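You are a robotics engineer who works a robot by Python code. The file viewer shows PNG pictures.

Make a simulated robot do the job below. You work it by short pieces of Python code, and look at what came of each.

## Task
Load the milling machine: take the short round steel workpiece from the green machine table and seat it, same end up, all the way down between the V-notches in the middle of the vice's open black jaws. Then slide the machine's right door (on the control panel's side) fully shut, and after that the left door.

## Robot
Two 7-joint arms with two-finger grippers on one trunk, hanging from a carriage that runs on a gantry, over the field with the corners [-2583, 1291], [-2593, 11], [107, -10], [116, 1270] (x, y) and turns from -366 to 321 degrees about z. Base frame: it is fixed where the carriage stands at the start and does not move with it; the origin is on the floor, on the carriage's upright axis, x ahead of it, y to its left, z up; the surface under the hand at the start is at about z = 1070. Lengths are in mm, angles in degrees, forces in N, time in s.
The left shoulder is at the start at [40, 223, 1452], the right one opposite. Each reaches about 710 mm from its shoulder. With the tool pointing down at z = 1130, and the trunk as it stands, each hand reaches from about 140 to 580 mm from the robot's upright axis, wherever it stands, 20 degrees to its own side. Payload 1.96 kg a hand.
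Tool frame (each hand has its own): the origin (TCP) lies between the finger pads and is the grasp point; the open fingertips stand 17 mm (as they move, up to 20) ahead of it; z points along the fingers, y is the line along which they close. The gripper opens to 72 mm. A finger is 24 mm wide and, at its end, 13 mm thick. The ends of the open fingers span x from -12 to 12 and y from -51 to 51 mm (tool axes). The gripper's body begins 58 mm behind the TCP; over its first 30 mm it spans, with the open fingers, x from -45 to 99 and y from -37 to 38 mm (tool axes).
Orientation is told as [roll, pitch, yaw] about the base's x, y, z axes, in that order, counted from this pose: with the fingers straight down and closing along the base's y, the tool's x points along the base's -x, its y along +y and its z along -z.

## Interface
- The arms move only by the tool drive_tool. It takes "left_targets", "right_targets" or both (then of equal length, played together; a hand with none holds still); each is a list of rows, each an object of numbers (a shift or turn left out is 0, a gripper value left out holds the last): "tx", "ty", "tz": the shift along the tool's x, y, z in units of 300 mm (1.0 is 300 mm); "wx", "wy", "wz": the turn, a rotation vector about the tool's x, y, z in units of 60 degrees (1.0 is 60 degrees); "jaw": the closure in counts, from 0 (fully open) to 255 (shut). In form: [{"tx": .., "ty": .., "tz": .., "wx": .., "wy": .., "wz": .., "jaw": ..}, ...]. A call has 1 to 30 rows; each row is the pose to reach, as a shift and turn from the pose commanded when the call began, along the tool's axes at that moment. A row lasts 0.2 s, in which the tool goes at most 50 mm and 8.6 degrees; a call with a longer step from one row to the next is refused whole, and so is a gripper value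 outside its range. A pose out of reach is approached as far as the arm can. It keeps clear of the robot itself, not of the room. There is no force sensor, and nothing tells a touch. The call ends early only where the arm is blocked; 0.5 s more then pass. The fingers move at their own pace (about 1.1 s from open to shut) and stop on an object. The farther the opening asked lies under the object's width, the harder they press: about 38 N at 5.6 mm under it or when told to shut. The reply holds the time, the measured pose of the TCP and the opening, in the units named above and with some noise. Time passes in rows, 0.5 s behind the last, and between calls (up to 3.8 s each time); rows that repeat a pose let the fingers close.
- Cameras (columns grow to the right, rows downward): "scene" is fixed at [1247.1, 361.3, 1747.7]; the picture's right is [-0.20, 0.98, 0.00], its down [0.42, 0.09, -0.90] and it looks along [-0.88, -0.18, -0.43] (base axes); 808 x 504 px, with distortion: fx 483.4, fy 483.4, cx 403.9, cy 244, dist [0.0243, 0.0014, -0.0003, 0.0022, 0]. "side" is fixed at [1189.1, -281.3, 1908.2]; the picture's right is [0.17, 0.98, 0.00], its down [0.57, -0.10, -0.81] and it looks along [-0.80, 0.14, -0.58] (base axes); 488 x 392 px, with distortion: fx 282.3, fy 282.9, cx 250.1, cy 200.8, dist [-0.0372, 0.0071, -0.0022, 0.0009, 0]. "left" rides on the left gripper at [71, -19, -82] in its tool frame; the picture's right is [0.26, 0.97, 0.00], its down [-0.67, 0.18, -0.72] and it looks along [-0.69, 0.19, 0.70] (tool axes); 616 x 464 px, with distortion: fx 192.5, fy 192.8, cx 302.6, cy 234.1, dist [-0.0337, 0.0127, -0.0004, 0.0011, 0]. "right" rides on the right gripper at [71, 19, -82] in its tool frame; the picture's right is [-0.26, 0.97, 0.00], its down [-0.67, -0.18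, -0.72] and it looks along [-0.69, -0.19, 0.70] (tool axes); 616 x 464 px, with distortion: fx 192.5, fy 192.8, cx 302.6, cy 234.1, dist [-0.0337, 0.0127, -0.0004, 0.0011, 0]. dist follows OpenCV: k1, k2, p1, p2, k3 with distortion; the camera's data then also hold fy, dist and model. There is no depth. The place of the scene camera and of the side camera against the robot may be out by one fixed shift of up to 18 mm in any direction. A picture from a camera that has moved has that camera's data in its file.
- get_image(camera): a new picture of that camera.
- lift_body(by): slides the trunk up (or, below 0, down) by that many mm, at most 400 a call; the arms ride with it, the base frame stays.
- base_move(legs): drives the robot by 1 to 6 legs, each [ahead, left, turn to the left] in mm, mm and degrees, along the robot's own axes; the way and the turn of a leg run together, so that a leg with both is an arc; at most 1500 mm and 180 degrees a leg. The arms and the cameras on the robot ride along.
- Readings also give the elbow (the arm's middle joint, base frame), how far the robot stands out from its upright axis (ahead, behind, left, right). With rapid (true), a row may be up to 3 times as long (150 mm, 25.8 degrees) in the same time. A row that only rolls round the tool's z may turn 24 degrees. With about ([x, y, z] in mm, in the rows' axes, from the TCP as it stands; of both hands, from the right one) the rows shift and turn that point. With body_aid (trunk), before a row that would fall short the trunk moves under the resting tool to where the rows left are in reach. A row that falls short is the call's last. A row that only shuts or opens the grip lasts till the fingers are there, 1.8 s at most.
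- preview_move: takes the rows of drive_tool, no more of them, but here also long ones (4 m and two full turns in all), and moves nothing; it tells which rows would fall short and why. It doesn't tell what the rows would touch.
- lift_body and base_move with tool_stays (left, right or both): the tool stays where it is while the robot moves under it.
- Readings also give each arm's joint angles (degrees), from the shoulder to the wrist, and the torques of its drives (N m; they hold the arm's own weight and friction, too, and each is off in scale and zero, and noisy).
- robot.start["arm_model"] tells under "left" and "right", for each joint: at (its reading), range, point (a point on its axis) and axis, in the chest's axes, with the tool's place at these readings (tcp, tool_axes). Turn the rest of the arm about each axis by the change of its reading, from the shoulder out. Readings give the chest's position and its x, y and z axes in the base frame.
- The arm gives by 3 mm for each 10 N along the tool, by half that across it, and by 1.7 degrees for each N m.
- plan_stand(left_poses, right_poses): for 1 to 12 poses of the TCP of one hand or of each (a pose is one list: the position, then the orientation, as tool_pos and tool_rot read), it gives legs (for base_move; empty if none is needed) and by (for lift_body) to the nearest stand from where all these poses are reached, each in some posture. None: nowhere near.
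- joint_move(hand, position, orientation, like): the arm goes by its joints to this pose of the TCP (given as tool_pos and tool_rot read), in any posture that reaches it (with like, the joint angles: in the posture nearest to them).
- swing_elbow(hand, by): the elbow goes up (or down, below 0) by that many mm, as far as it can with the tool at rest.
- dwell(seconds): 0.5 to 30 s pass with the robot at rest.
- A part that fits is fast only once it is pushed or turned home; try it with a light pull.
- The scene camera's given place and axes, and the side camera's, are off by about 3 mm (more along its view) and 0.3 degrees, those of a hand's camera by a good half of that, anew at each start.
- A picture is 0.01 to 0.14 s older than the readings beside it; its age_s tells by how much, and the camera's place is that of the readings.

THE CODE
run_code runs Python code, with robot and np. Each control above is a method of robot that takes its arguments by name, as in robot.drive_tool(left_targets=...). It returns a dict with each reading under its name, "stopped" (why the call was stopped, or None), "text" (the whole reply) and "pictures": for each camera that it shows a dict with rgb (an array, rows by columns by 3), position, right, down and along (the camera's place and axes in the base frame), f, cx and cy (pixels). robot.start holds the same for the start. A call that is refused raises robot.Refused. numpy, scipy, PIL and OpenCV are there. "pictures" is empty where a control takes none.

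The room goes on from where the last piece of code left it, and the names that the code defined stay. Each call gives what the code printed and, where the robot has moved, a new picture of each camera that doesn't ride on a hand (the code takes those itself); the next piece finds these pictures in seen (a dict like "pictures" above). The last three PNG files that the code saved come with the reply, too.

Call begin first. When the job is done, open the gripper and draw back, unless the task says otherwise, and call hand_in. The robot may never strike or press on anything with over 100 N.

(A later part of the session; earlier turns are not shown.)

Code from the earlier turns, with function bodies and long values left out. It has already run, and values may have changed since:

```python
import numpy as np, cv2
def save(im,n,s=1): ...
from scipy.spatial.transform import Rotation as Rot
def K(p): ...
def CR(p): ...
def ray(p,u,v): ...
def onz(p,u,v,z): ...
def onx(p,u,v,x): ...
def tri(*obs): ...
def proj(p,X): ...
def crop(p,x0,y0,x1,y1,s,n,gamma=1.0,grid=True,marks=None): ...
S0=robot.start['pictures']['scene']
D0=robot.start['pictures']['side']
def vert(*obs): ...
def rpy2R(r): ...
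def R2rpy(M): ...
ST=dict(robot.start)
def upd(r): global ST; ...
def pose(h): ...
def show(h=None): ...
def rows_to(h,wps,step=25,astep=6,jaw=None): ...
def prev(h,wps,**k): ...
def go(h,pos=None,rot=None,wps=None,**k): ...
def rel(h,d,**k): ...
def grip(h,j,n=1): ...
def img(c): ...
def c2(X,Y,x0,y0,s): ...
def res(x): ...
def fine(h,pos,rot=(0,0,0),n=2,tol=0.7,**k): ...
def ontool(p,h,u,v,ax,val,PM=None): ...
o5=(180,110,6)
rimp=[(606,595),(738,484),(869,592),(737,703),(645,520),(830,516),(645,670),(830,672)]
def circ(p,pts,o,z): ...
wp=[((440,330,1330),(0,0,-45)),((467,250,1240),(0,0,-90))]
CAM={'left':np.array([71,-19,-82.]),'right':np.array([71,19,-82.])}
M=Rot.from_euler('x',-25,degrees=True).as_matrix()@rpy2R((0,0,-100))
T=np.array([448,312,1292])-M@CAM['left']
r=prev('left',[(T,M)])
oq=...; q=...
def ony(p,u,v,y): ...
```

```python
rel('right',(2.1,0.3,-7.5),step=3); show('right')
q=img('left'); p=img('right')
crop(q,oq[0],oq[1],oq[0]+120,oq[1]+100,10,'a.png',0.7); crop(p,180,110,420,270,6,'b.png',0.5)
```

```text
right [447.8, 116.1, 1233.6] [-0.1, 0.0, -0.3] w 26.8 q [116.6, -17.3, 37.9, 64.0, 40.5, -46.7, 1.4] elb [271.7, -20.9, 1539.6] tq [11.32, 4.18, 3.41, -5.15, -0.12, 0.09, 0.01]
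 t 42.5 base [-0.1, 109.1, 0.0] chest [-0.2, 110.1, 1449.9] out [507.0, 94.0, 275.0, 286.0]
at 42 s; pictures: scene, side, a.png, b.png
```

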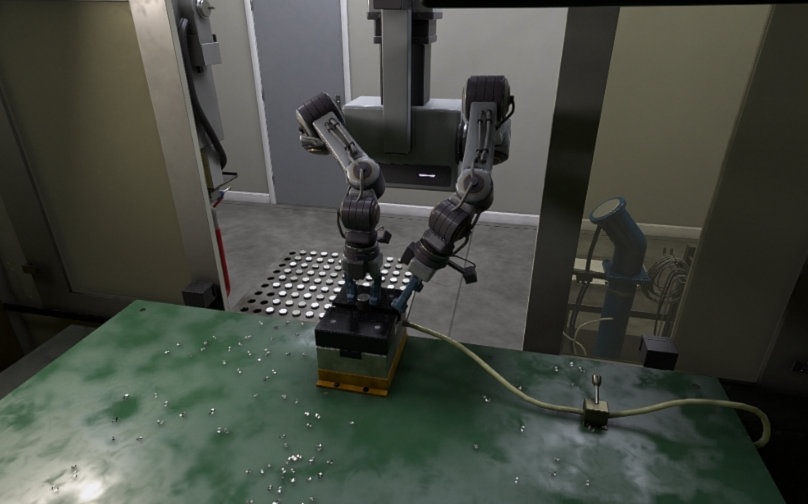

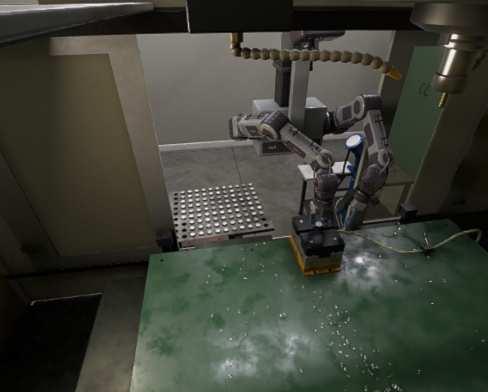

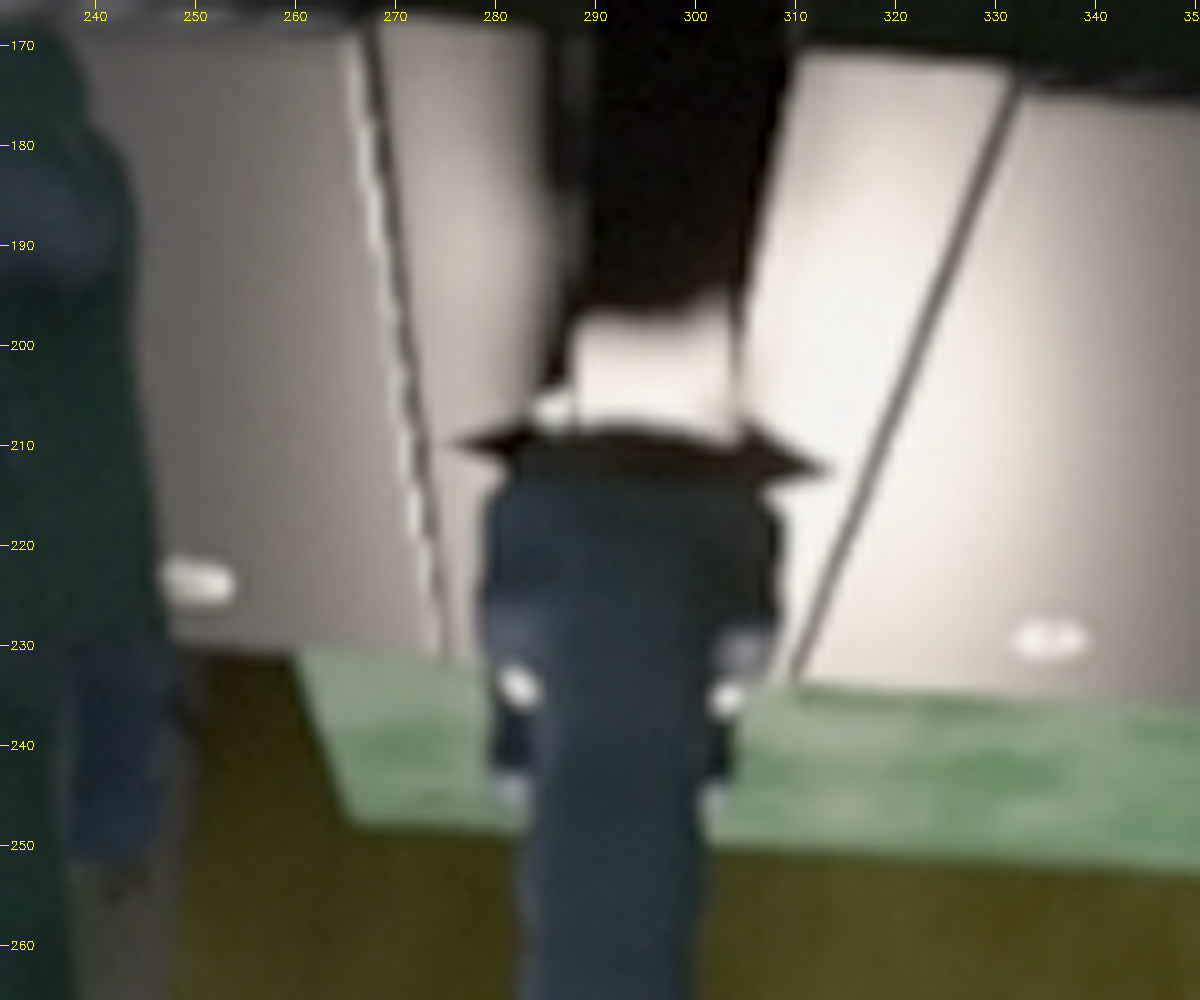

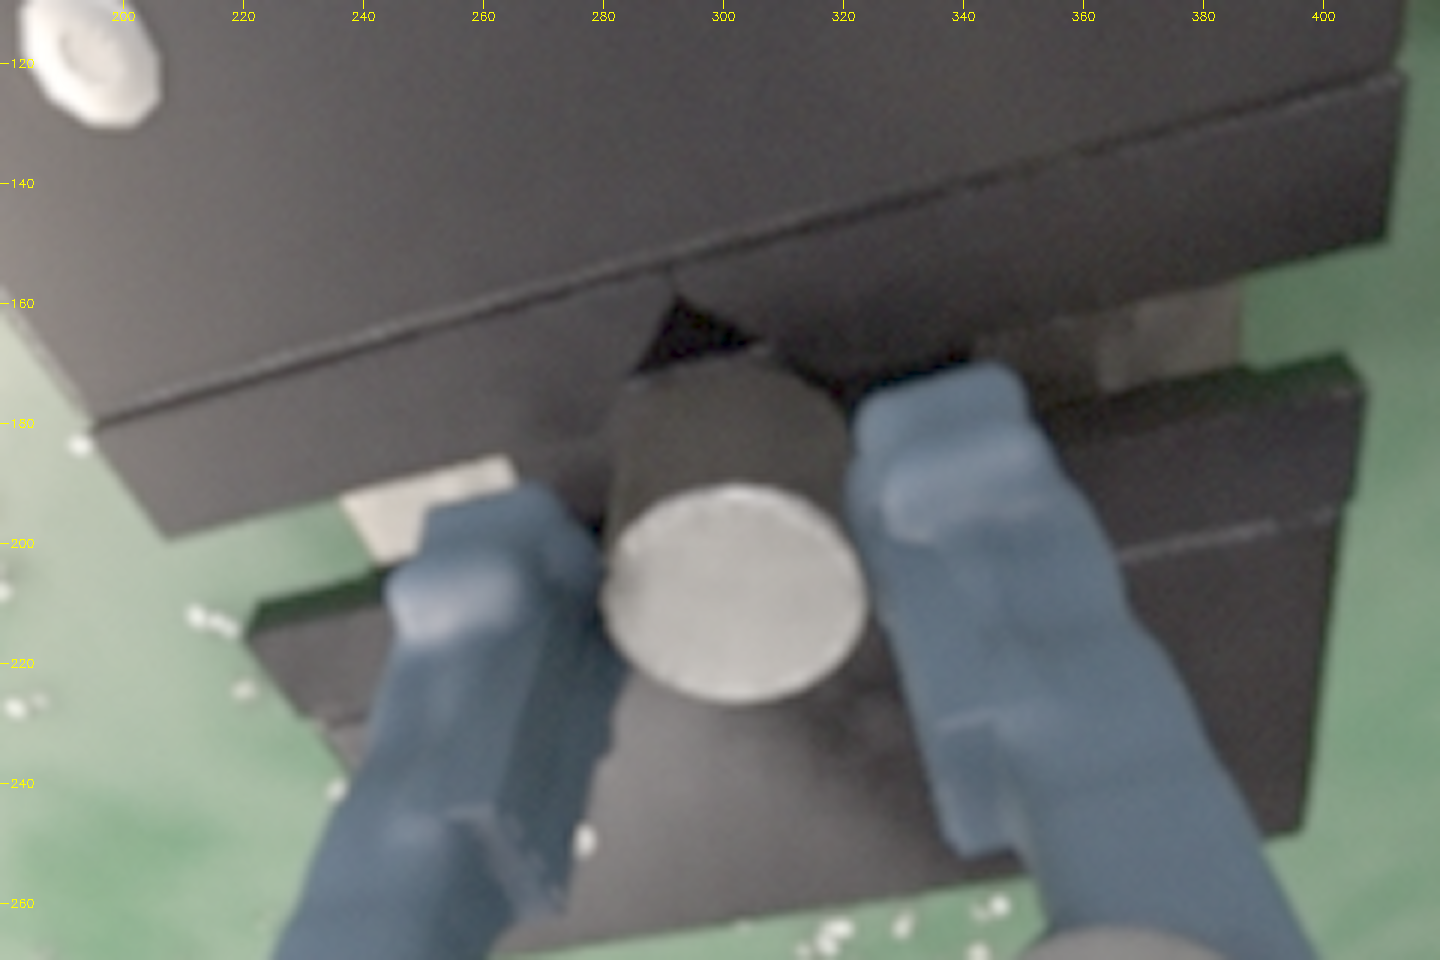

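```python
A={'n-':(166,542),'n+':(1386,240),'f-':(243,637),'f+':(1367,387),'na':(679,293)}
for z in (1199,1197):
    Q={k:onz(p,*c2(*v,*o5),z) for k,v in A.items()}
    c=np.mean([Q[k] for k in ('n-','n+','f-','f+')],0); print(z,c,Q['na'])
w=circ(p,rimp,o5,pose('right')[0][2]-9.5); print(w)
dy=float(np.clip(c[1]-w[1],-1.5,1.5)); print(dy)
rel('right',(0.5,dy,-1),step=3); show('right')
rel('right',(0,0,-6),step=2); show('right')
q=img('left'); p=img('right')
crop(q,oq[0],oq[1],oq[0]+120,oq[1]+100,10,'a.png',0.7); crop(p,180,110,420,270,6,'b.png',0.5)
```

```text
1199 [ 446.6  117.9 1199. ] [ 425.4  117.9 1199. ]
1197 [ 447.8  117.5 1197. ] [ 426.3  117.6 1197. ]
[447.  118.3  13.5]
-0.7515180593603503
right [450.2, 114.7, 1232.7] [-0.1, 0.0, -0.3] w 26.8 q [116.4, -17.3, 37.7, 63.8, 40.4, -46.8, 1.2] elb [265.9, -18.6, 1539.9] tq [11.31, 3.31, 3.06, -5.0, -0.21, -0.02, 0.04]
 t 43.2 base [-0.1, 109.1, 0.0] chest [-0.2, 110.1, 1449.9] out [507.0, 94.0, 275.0, 286.0]
right [449.1, 116.2, 1225.1] [-0.1, -0.1, -0.3] w 26.8 q [115.4, -17.5, 37.4, 63.5, 40.1, -46.1, 1.4] elb [269.1, -18.1, 1534.3] tq [11.17, 2.98, 3.4, -5.15, -0.17, 0.12, 0.07]
 t 44.5 base [-0.1, 109.1, 0.0] chest [-0.2, 110.1, 1449.9] out [507.0, 94.0, 275.0, 287.0]
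at 44 s; pictures: scene, side, a.png, b.png
```

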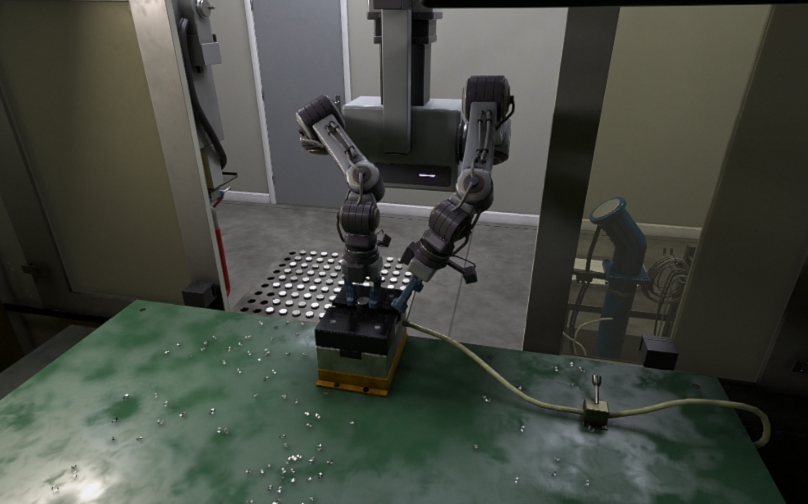

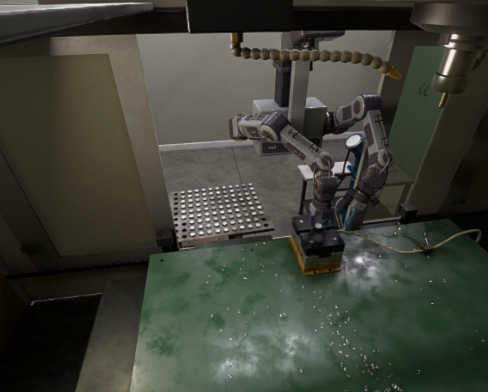

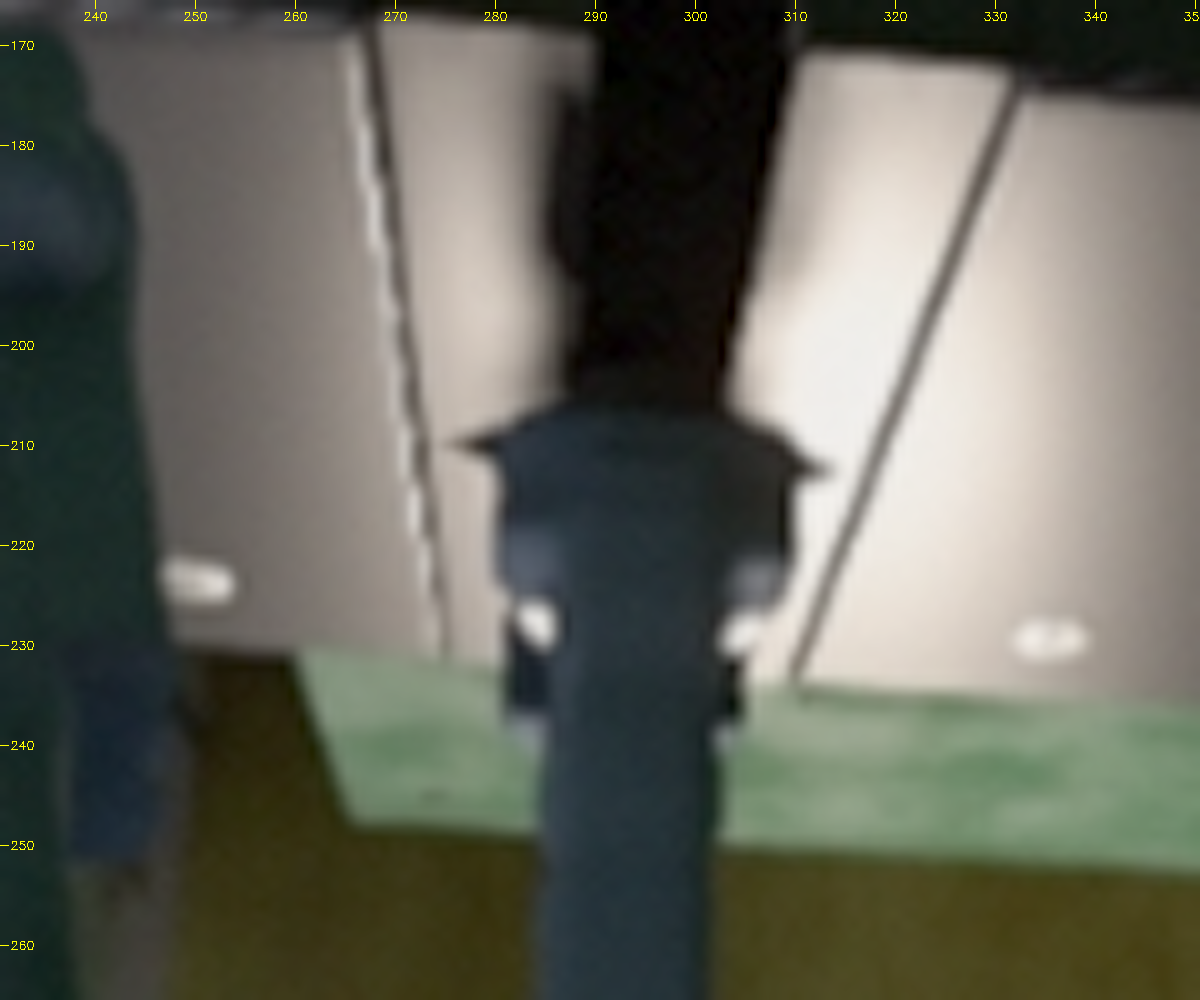

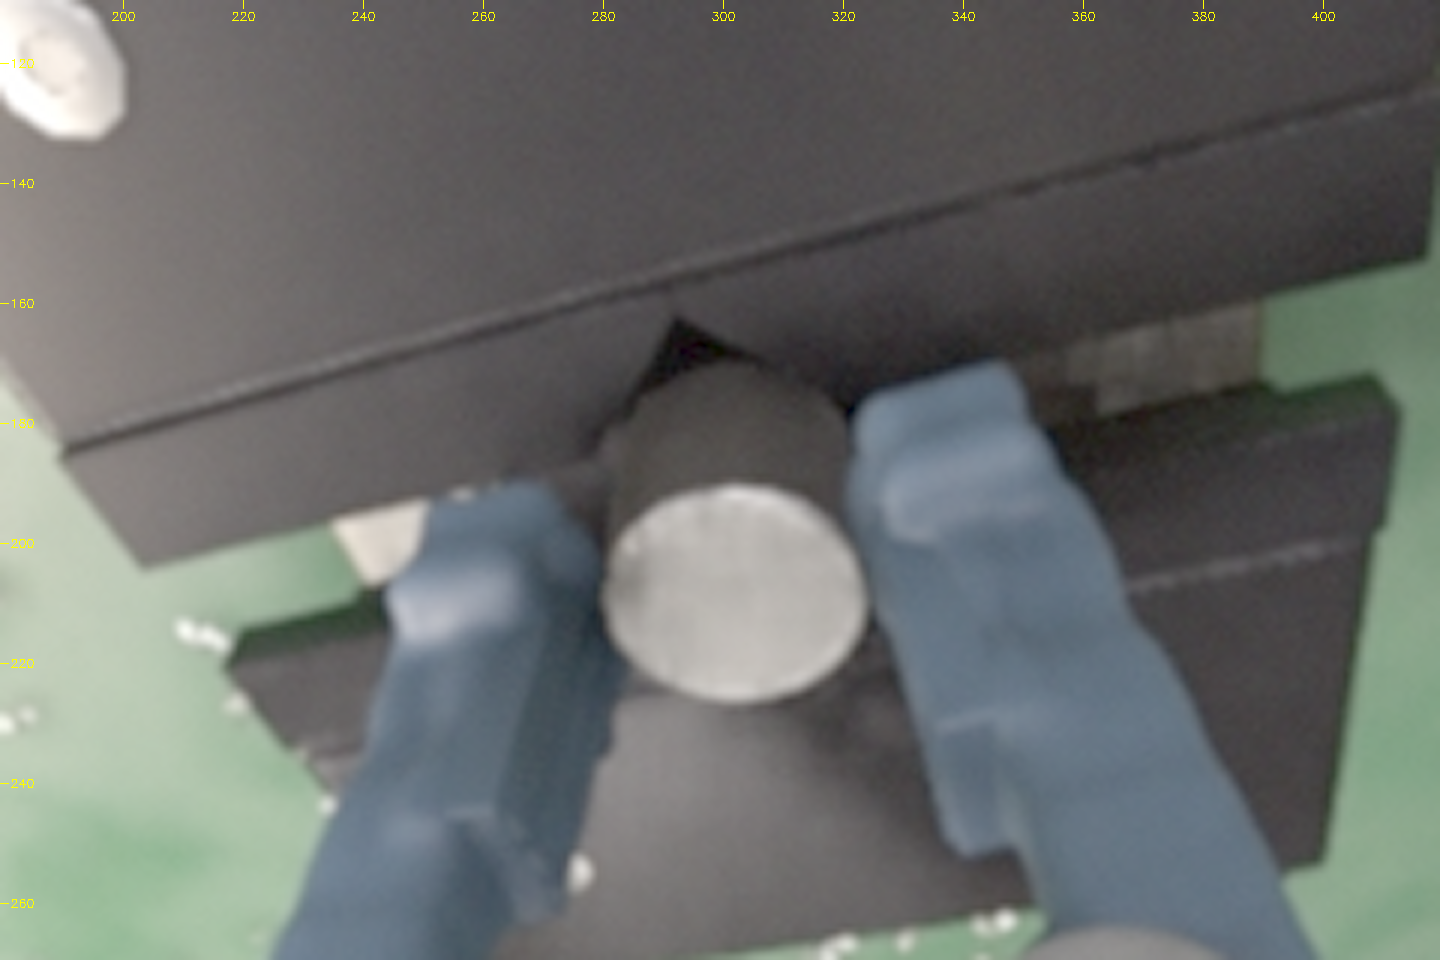

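```python
def shift(a,b,box):
    x0,y0,x1,y1=box; s=8
    f=lambda p,m: cv2.resize(cv2.cvtColor(p['rgb'][y0-m:y1+m,x0-m:x1+m],cv2.COLOR_RGB2GRAY).astype(np.float32),None,fx=s,fy=s,interpolation=cv2.INTER_CUBIC)
    r=cv2.matchTemplate(f(b,12),f(a,0),cv2.TM_CCOEFF_NORMED); _,mx,_,l=cv2.minMaxLoc(r)
    return (l[0]/s-12,l[1]/s-12,round(mx,2))
q0,p0=q,p
for i in range(3):
    rel('right',(-0.2,0,-2),step=1); q=img('left'); p=img('right')
    print(ST['right_tool_pos'],ST['right_joint torques'],'finger',shift(q0,q,(282,224,307,241)),'jaw',shift(p0,p,(195,192,225,225)),'wp',shift(p0,p,(283,185,322,230)))
crop(q,oq[0],oq[1],oq[0]+120,oq[1]+100,10,'a.png',0.7); crop(p,180,110,420,270,6,'b.png',0.5)
```

```text
[449.5, 115.8, 1224.2] [11.17, 3.11, 3.14, -5.03, -0.13, 0.09, 0.08] finger (0.0, -1.25, 0.99) jaw (-0.375, 1.0, 0.99) wp (-0.125, 0.0, 0.99)
[449.3, 116.0, 1222.9] [11.19, 3.48, 3.33, -4.39, -0.04, 0.11, 0.1] finger (0.0, -2.875, 0.99) jaw (-0.875, 2.25, 0.97) wp (0.0, 0.0, 1.0)
[448.4, 116.8, 1221.1] [10.74, 3.59, 3.29, -3.95, -0.12, 0.15, 0.13] finger (-0.5, -3.875, 0.98) jaw (-1.0, 3.5, 0.95) wp (-0.125, 0.0, 0.99)
at 47 s; pictures: scene, side, a.png, b.png
```

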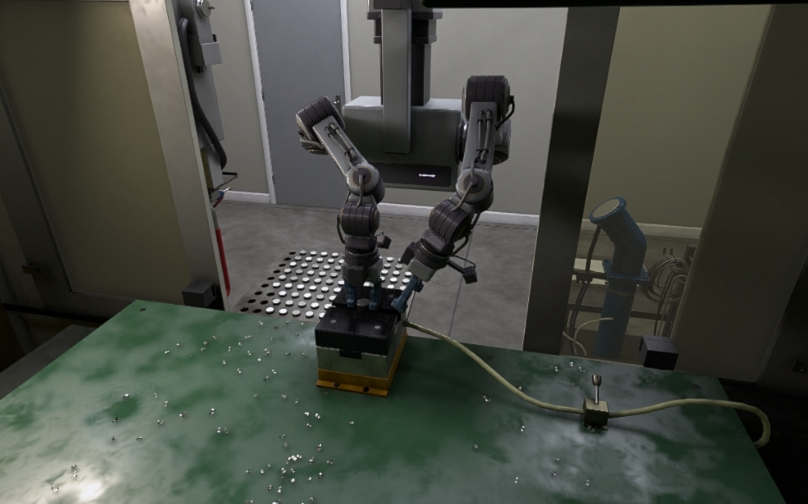

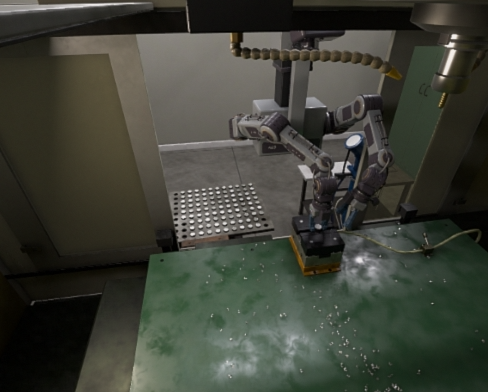

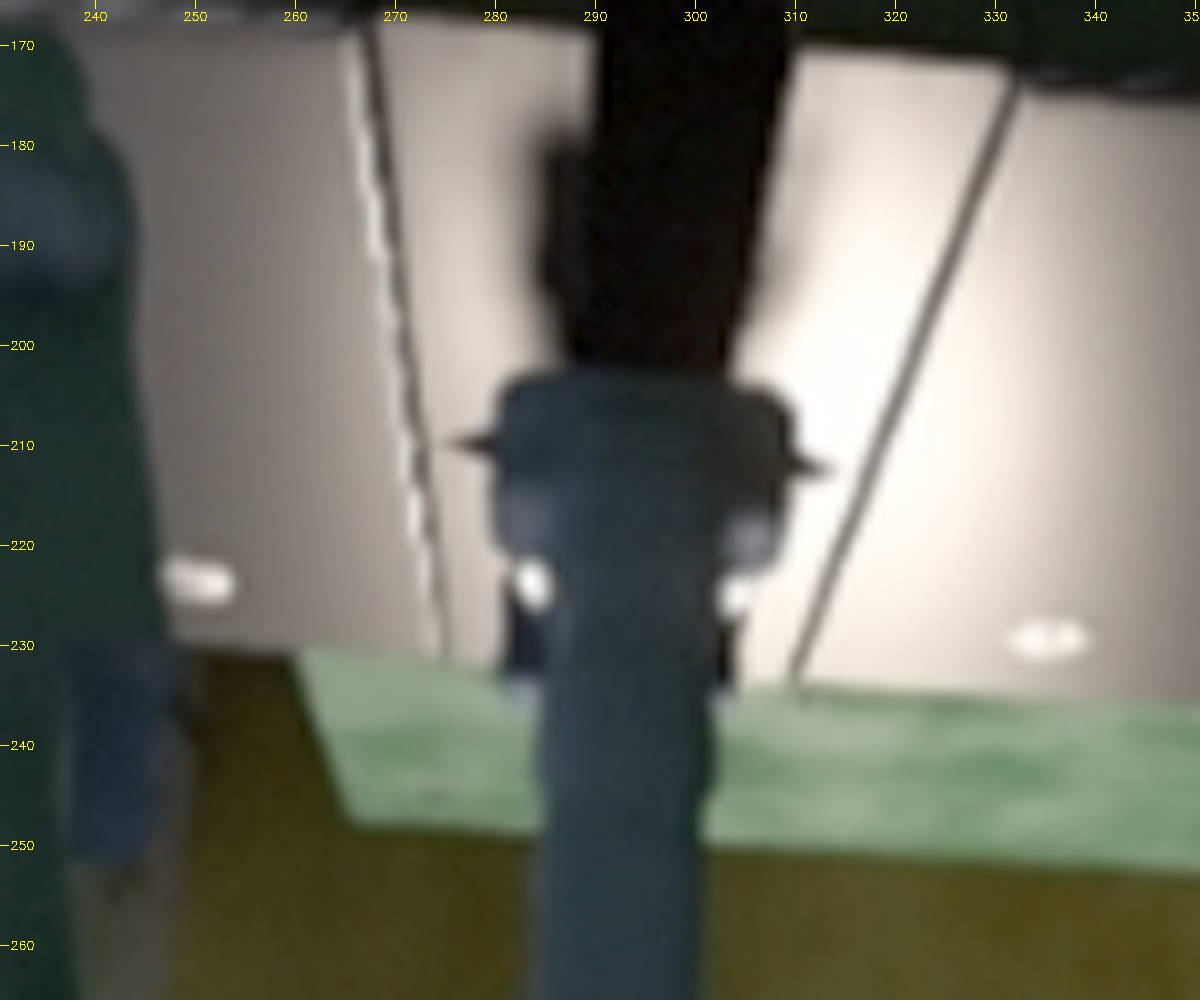

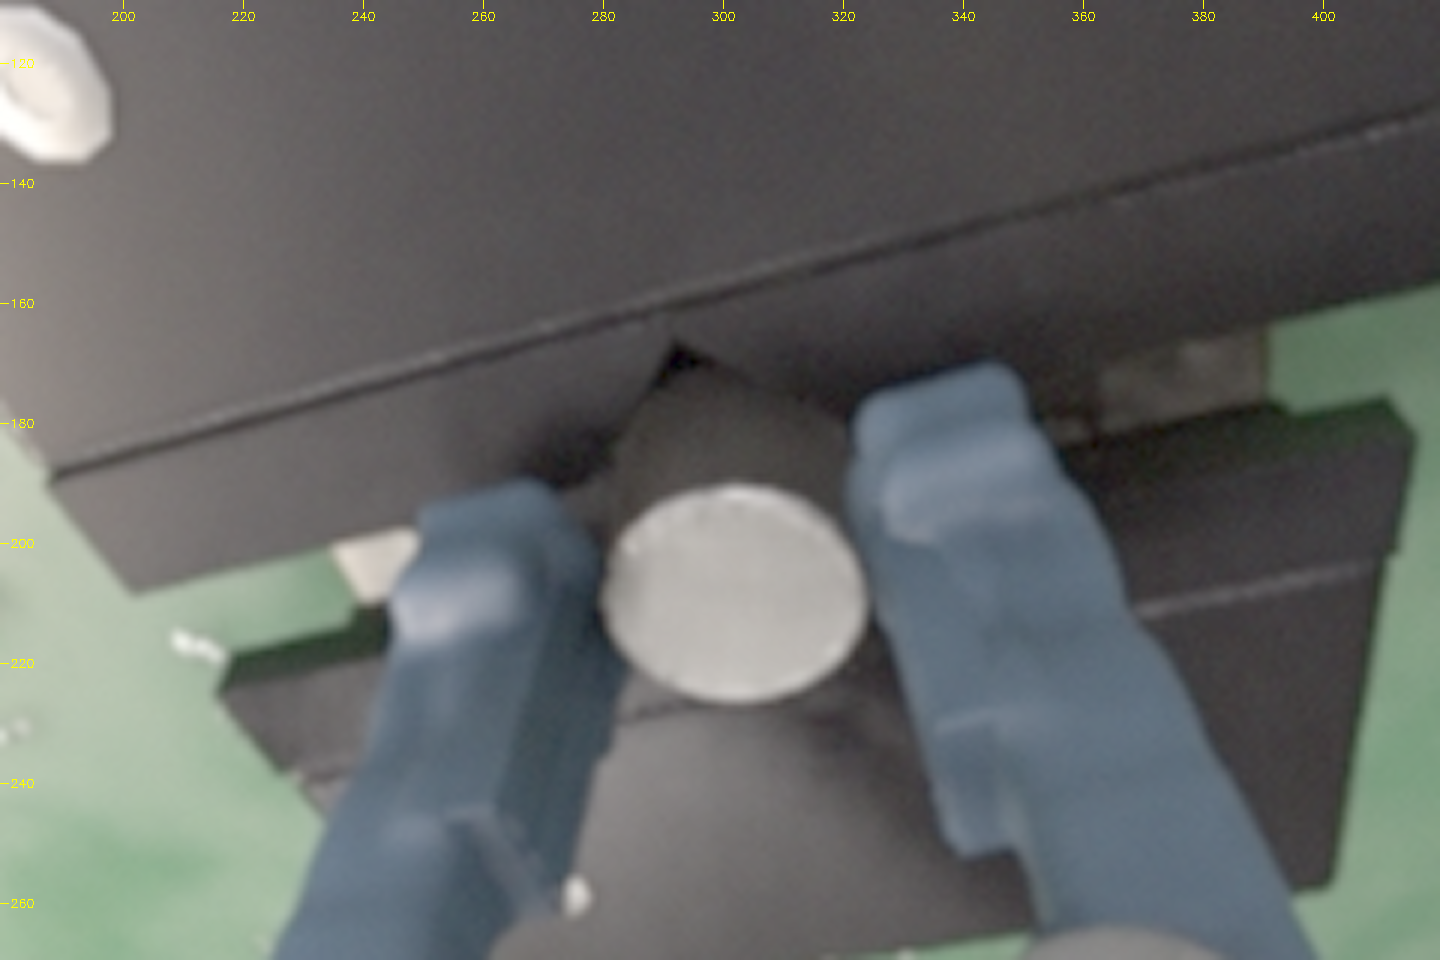

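```python
for i in range(2):
    rel('right',(0,0,-1.5),step=1); q=img('left'); p=img('right')
    print(ST['right_tool_pos'],ST['right_joint torques'],'finger',shift(q0,q,(282,224,307,241)),'jaw',shift(p0,p,(195,192,225,225)),'wp',shift(p0,p,(283,185,322,230)))
crop(p,180,110,420,270,6,'b.png',0.5);
```

```text
[448.8, 116.9, 1221.1] [8.85, 2.34, 2.83, -2.59, 0.09, 0.12, 0.09] finger (-0.375, -3.875, 0.98) jaw (-1.625, 3.25, 0.96) wp (-0.125, 0.0, 0.99)
[448.8, 116.9, 1221.1] [7.51, 2.43, 2.44, -2.71, -0.14, 0.14, 0.08] finger (-0.5, -3.875, 0.98) jaw (-1.5, 3.25, 0.95) wp (0.0, 0.0, 0.99)
at 48 s; pictures: scene, side, b.png
```

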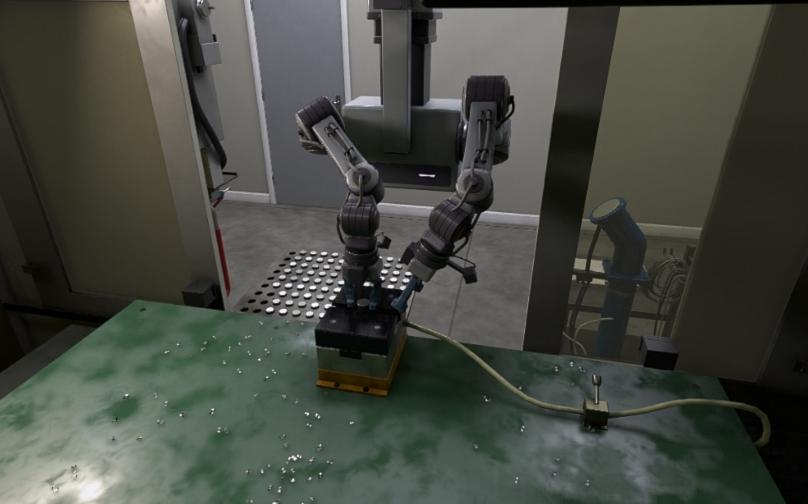

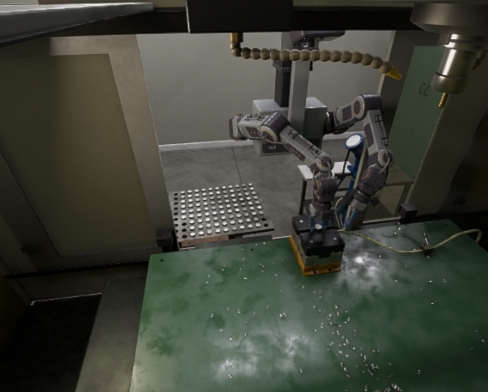

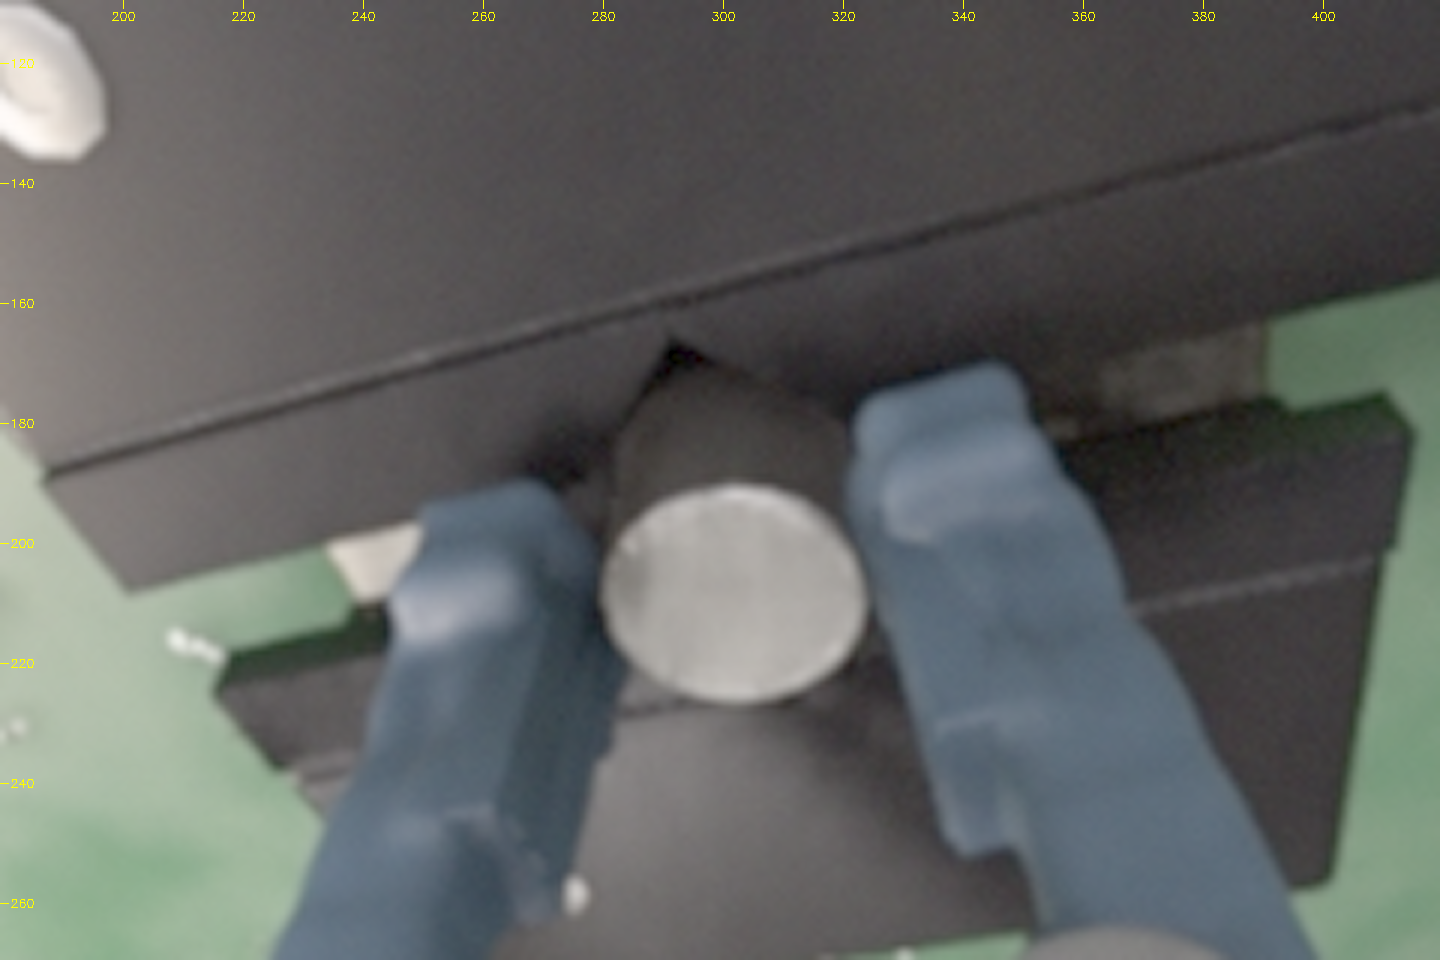

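```python
rel('right',(0,0,3.5),step=2); grip('right',105); show('right')
rel('right',(0,0,35),step=7); p=img('right'); P1=p
rel('right',(35,0,0),step=12); P2=img('right'); q=img('left'); show('right')
crop(q,oq[0],oq[1],oq[0]+120,oq[1]+100,10,'a.png',0.7); crop(P1,200,90,400,250,6,'b.png',0.5); crop(P2,200,50,400,210,6,'c.png',0.5)
```

```text
right [449.3, 115.8, 1221.0] [0.0, 0.3, -0.4] w 42.2 q [114.6, -17.5, 37.0, 63.3, 39.8, -46.0, 1.3] elb [271.1, -16.8, 1530.2] tq [11.15, 2.88, 3.11, -4.73, -0.03, -0.02, 0.03]
 t 49.4 base [-0.2, 109.1, 0.0] chest [-0.2, 110.1, 1449.9] out [507.0, 94.0, 275.0, 287.0]
right [486.0, 115.6, 1256.2] [-0.1, 0.4, -0.5] w 42.2 q [112.8, -22.8, 27.6, 46.2, 36.9, -61.1, -1.5] elb [268.1, 0.3, 1519.7] tq [11.47, 2.91, 1.8, -5.69, -0.12, 0.13, 0.07]
 t 52.0 base [-0.2, 109.1, 0.0] chest [-0.2, 110.1, 1449.9] out [531.0, 94.0, 275.0, 289.0]
at 52 s; pictures: scene, side, a.png, b.png, c.png
```

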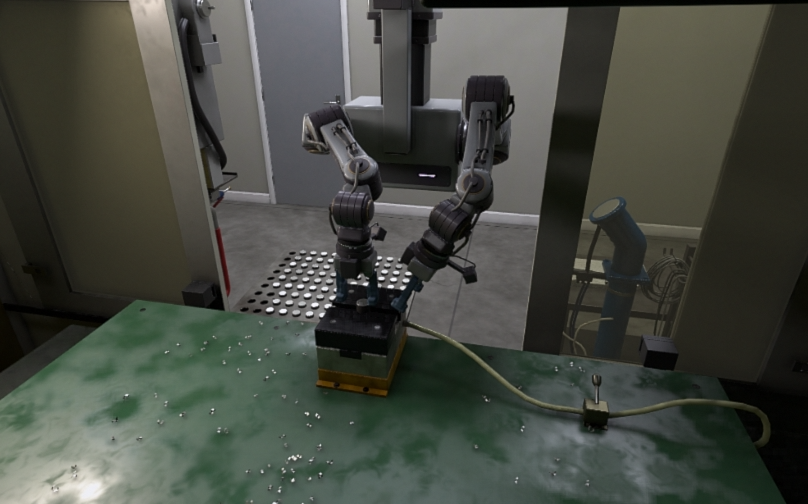

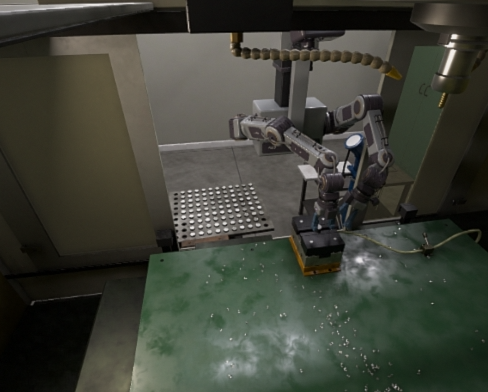

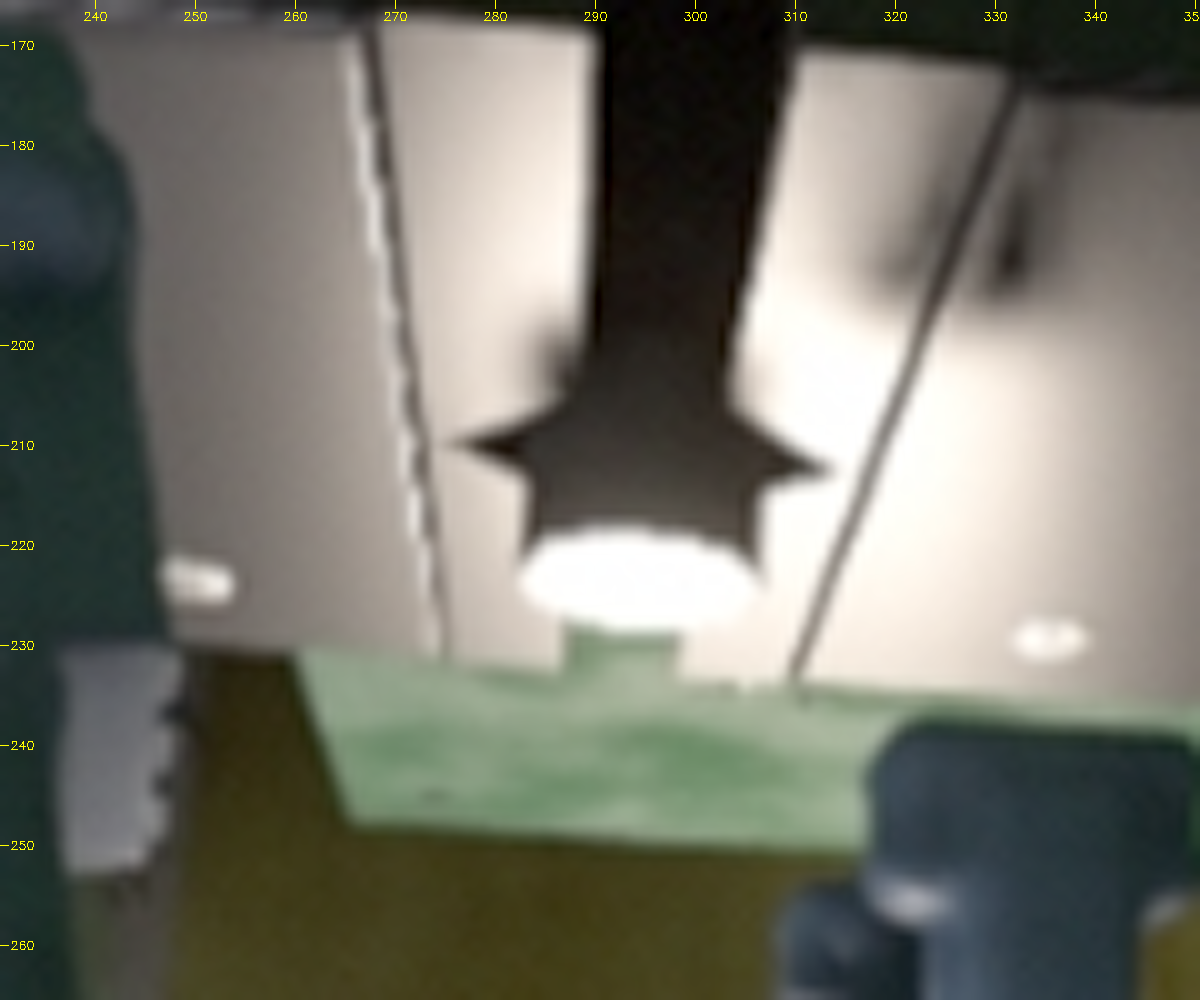

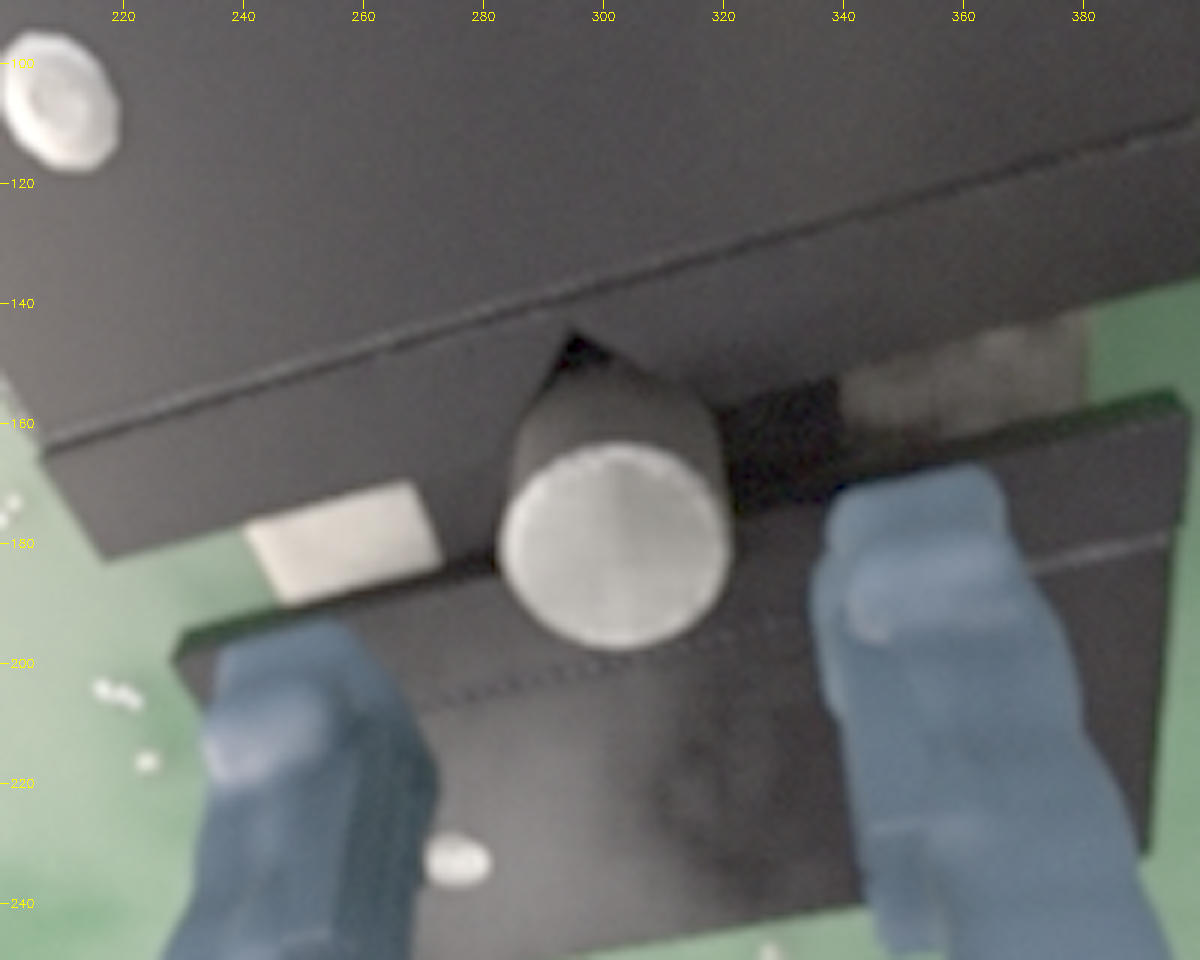

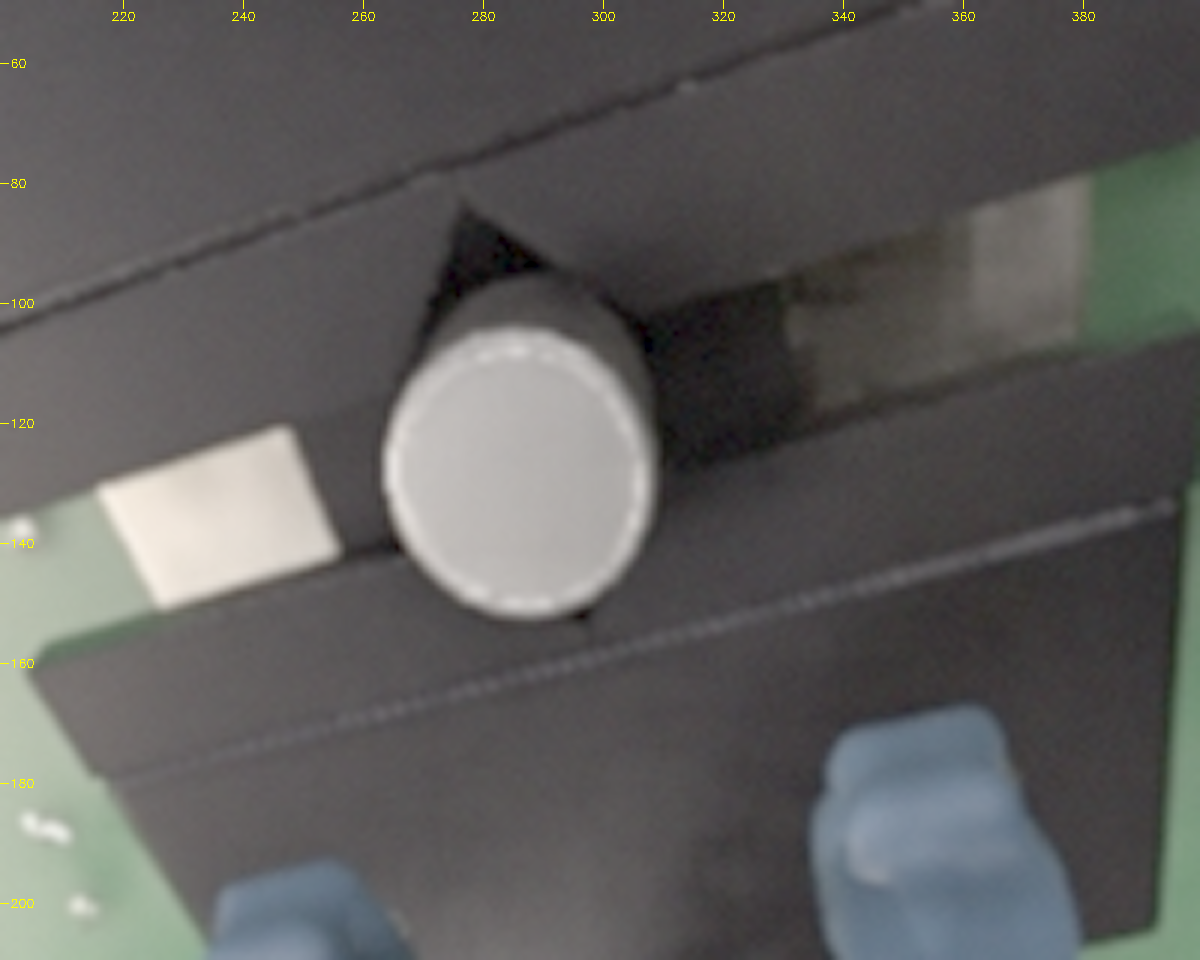

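```python
print('wp top',ony(q,*c2(643,580,*oq),118))
print('blue top',tri((S0,607,210),(D0,353,141)),'plate',tri((S0,626,272),(D0,352,170)))
print('white table',onz(D0,298,165,750),onz(D0,305,179,750))
print('red handle bottom',vert((S0,226,290)) if 0 else onx(S0,226,292,20),onx(S0,216,228,20),onx(S0,211,208,20))
go('left',wps=[((440,270,1310),(0,0,-80)),((400,330,1380),(0,0,0))])
go('right',wps=[((460,100,1310),(0,0,0)),((380,-100,1380),(0,0,0))],jaw=0); show()
```

```text
wp top [ 452.5  118.  1213.1]
blue top (array([-494.3,  743.8, 1104.5]), [3.9, 3.9]) plate (array([-670.4,  900.9,  767.5]), [1.2, 1.2])
white table [-858.5  498.1  750. ] [-626.2  480.9  750. ]
red handle bottom [  20.  -496.3  909.3] [  20.  -489.6 1141.4] [  20.  -494.  1207.4]
left [399.1, 331.8, 1377.5] [-0.2, 0.0, -0.2] w 72.2 q [159.0, 0.4, 0.5, 103.7, 0.4, -55.2, -0.3] elb [158.4, 333.6, 1683.2] tq [10.78, -0.26, 1.13, -5.23, 0.12, 0.02, 0.06]
right [375.2, -100.9, 1378.3] [0.2, -0.2, 0.3] w 72.1 q [156.1, 20.2, 28.8, 107.8, 45.7, -49.1, -16.8] elb [162.0, -192.3, 1667.1] tq [8.28, -1.3, 4.03, -4.84, 0.01, -0.04, -0.02]
 t 59.6 base [-0.1, 109.1, 0.0] chest [-0.1, 110.1, 1449.9] out [445.0, 94.0, 274.0, 367.0]
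at 60 s; pictures: scene, side
```

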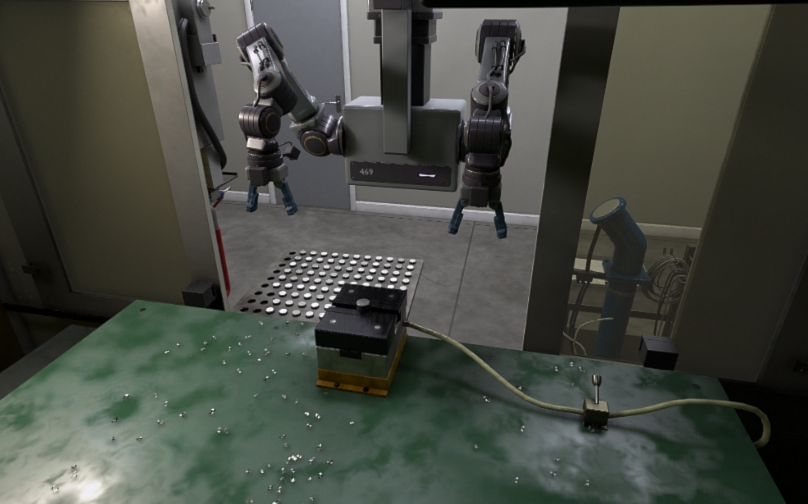

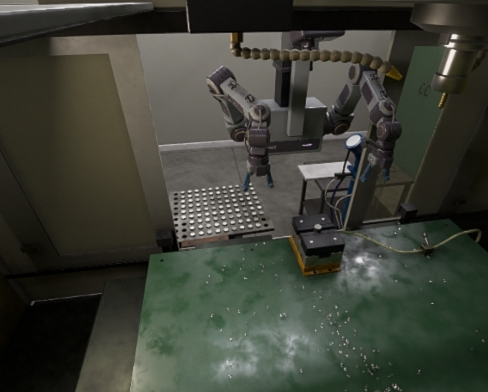

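```python
r=upd(robot.base_move(legs=[[-700,-30,0]])); show()
l=img('left'); p=img('right')
save(l['rgb'][::-1,::-1],'a.png',2); save(p['rgb'][::-1,::-1],'b.png',2)
```

```text
left [-299.7, 299.8, 1377.7] [-0.2, 0.0, -0.3] w 72.2 q [159.0, 0.4, 0.5, 103.7, 0.4, -55.2, -0.3] elb [-540.1, 304.0, 1684.9] tq [10.33, 0.26, 1.04, -5.41, 0.12, -0.04, 0.06]
right [-323.3, -130.1, 1379.1] [0.1, -0.2, 0.2] w 72.1 q [156.1, 20.1, 28.8, 107.7, 45.8, -49.1, -16.8] elb [-535.7, -221.5, 1669.1] tq [7.49, -1.5, 3.91, -4.85, -0.03, -0.03, 0.04]
 t 63.5 base [-701.4, 79.3, 0.2] chest [-699.2, 78.8, 1450.8] out [445.0, 94.0, 274.0, 366.0]
at 64 s; pictures: scene, side, a.png, b.png
```

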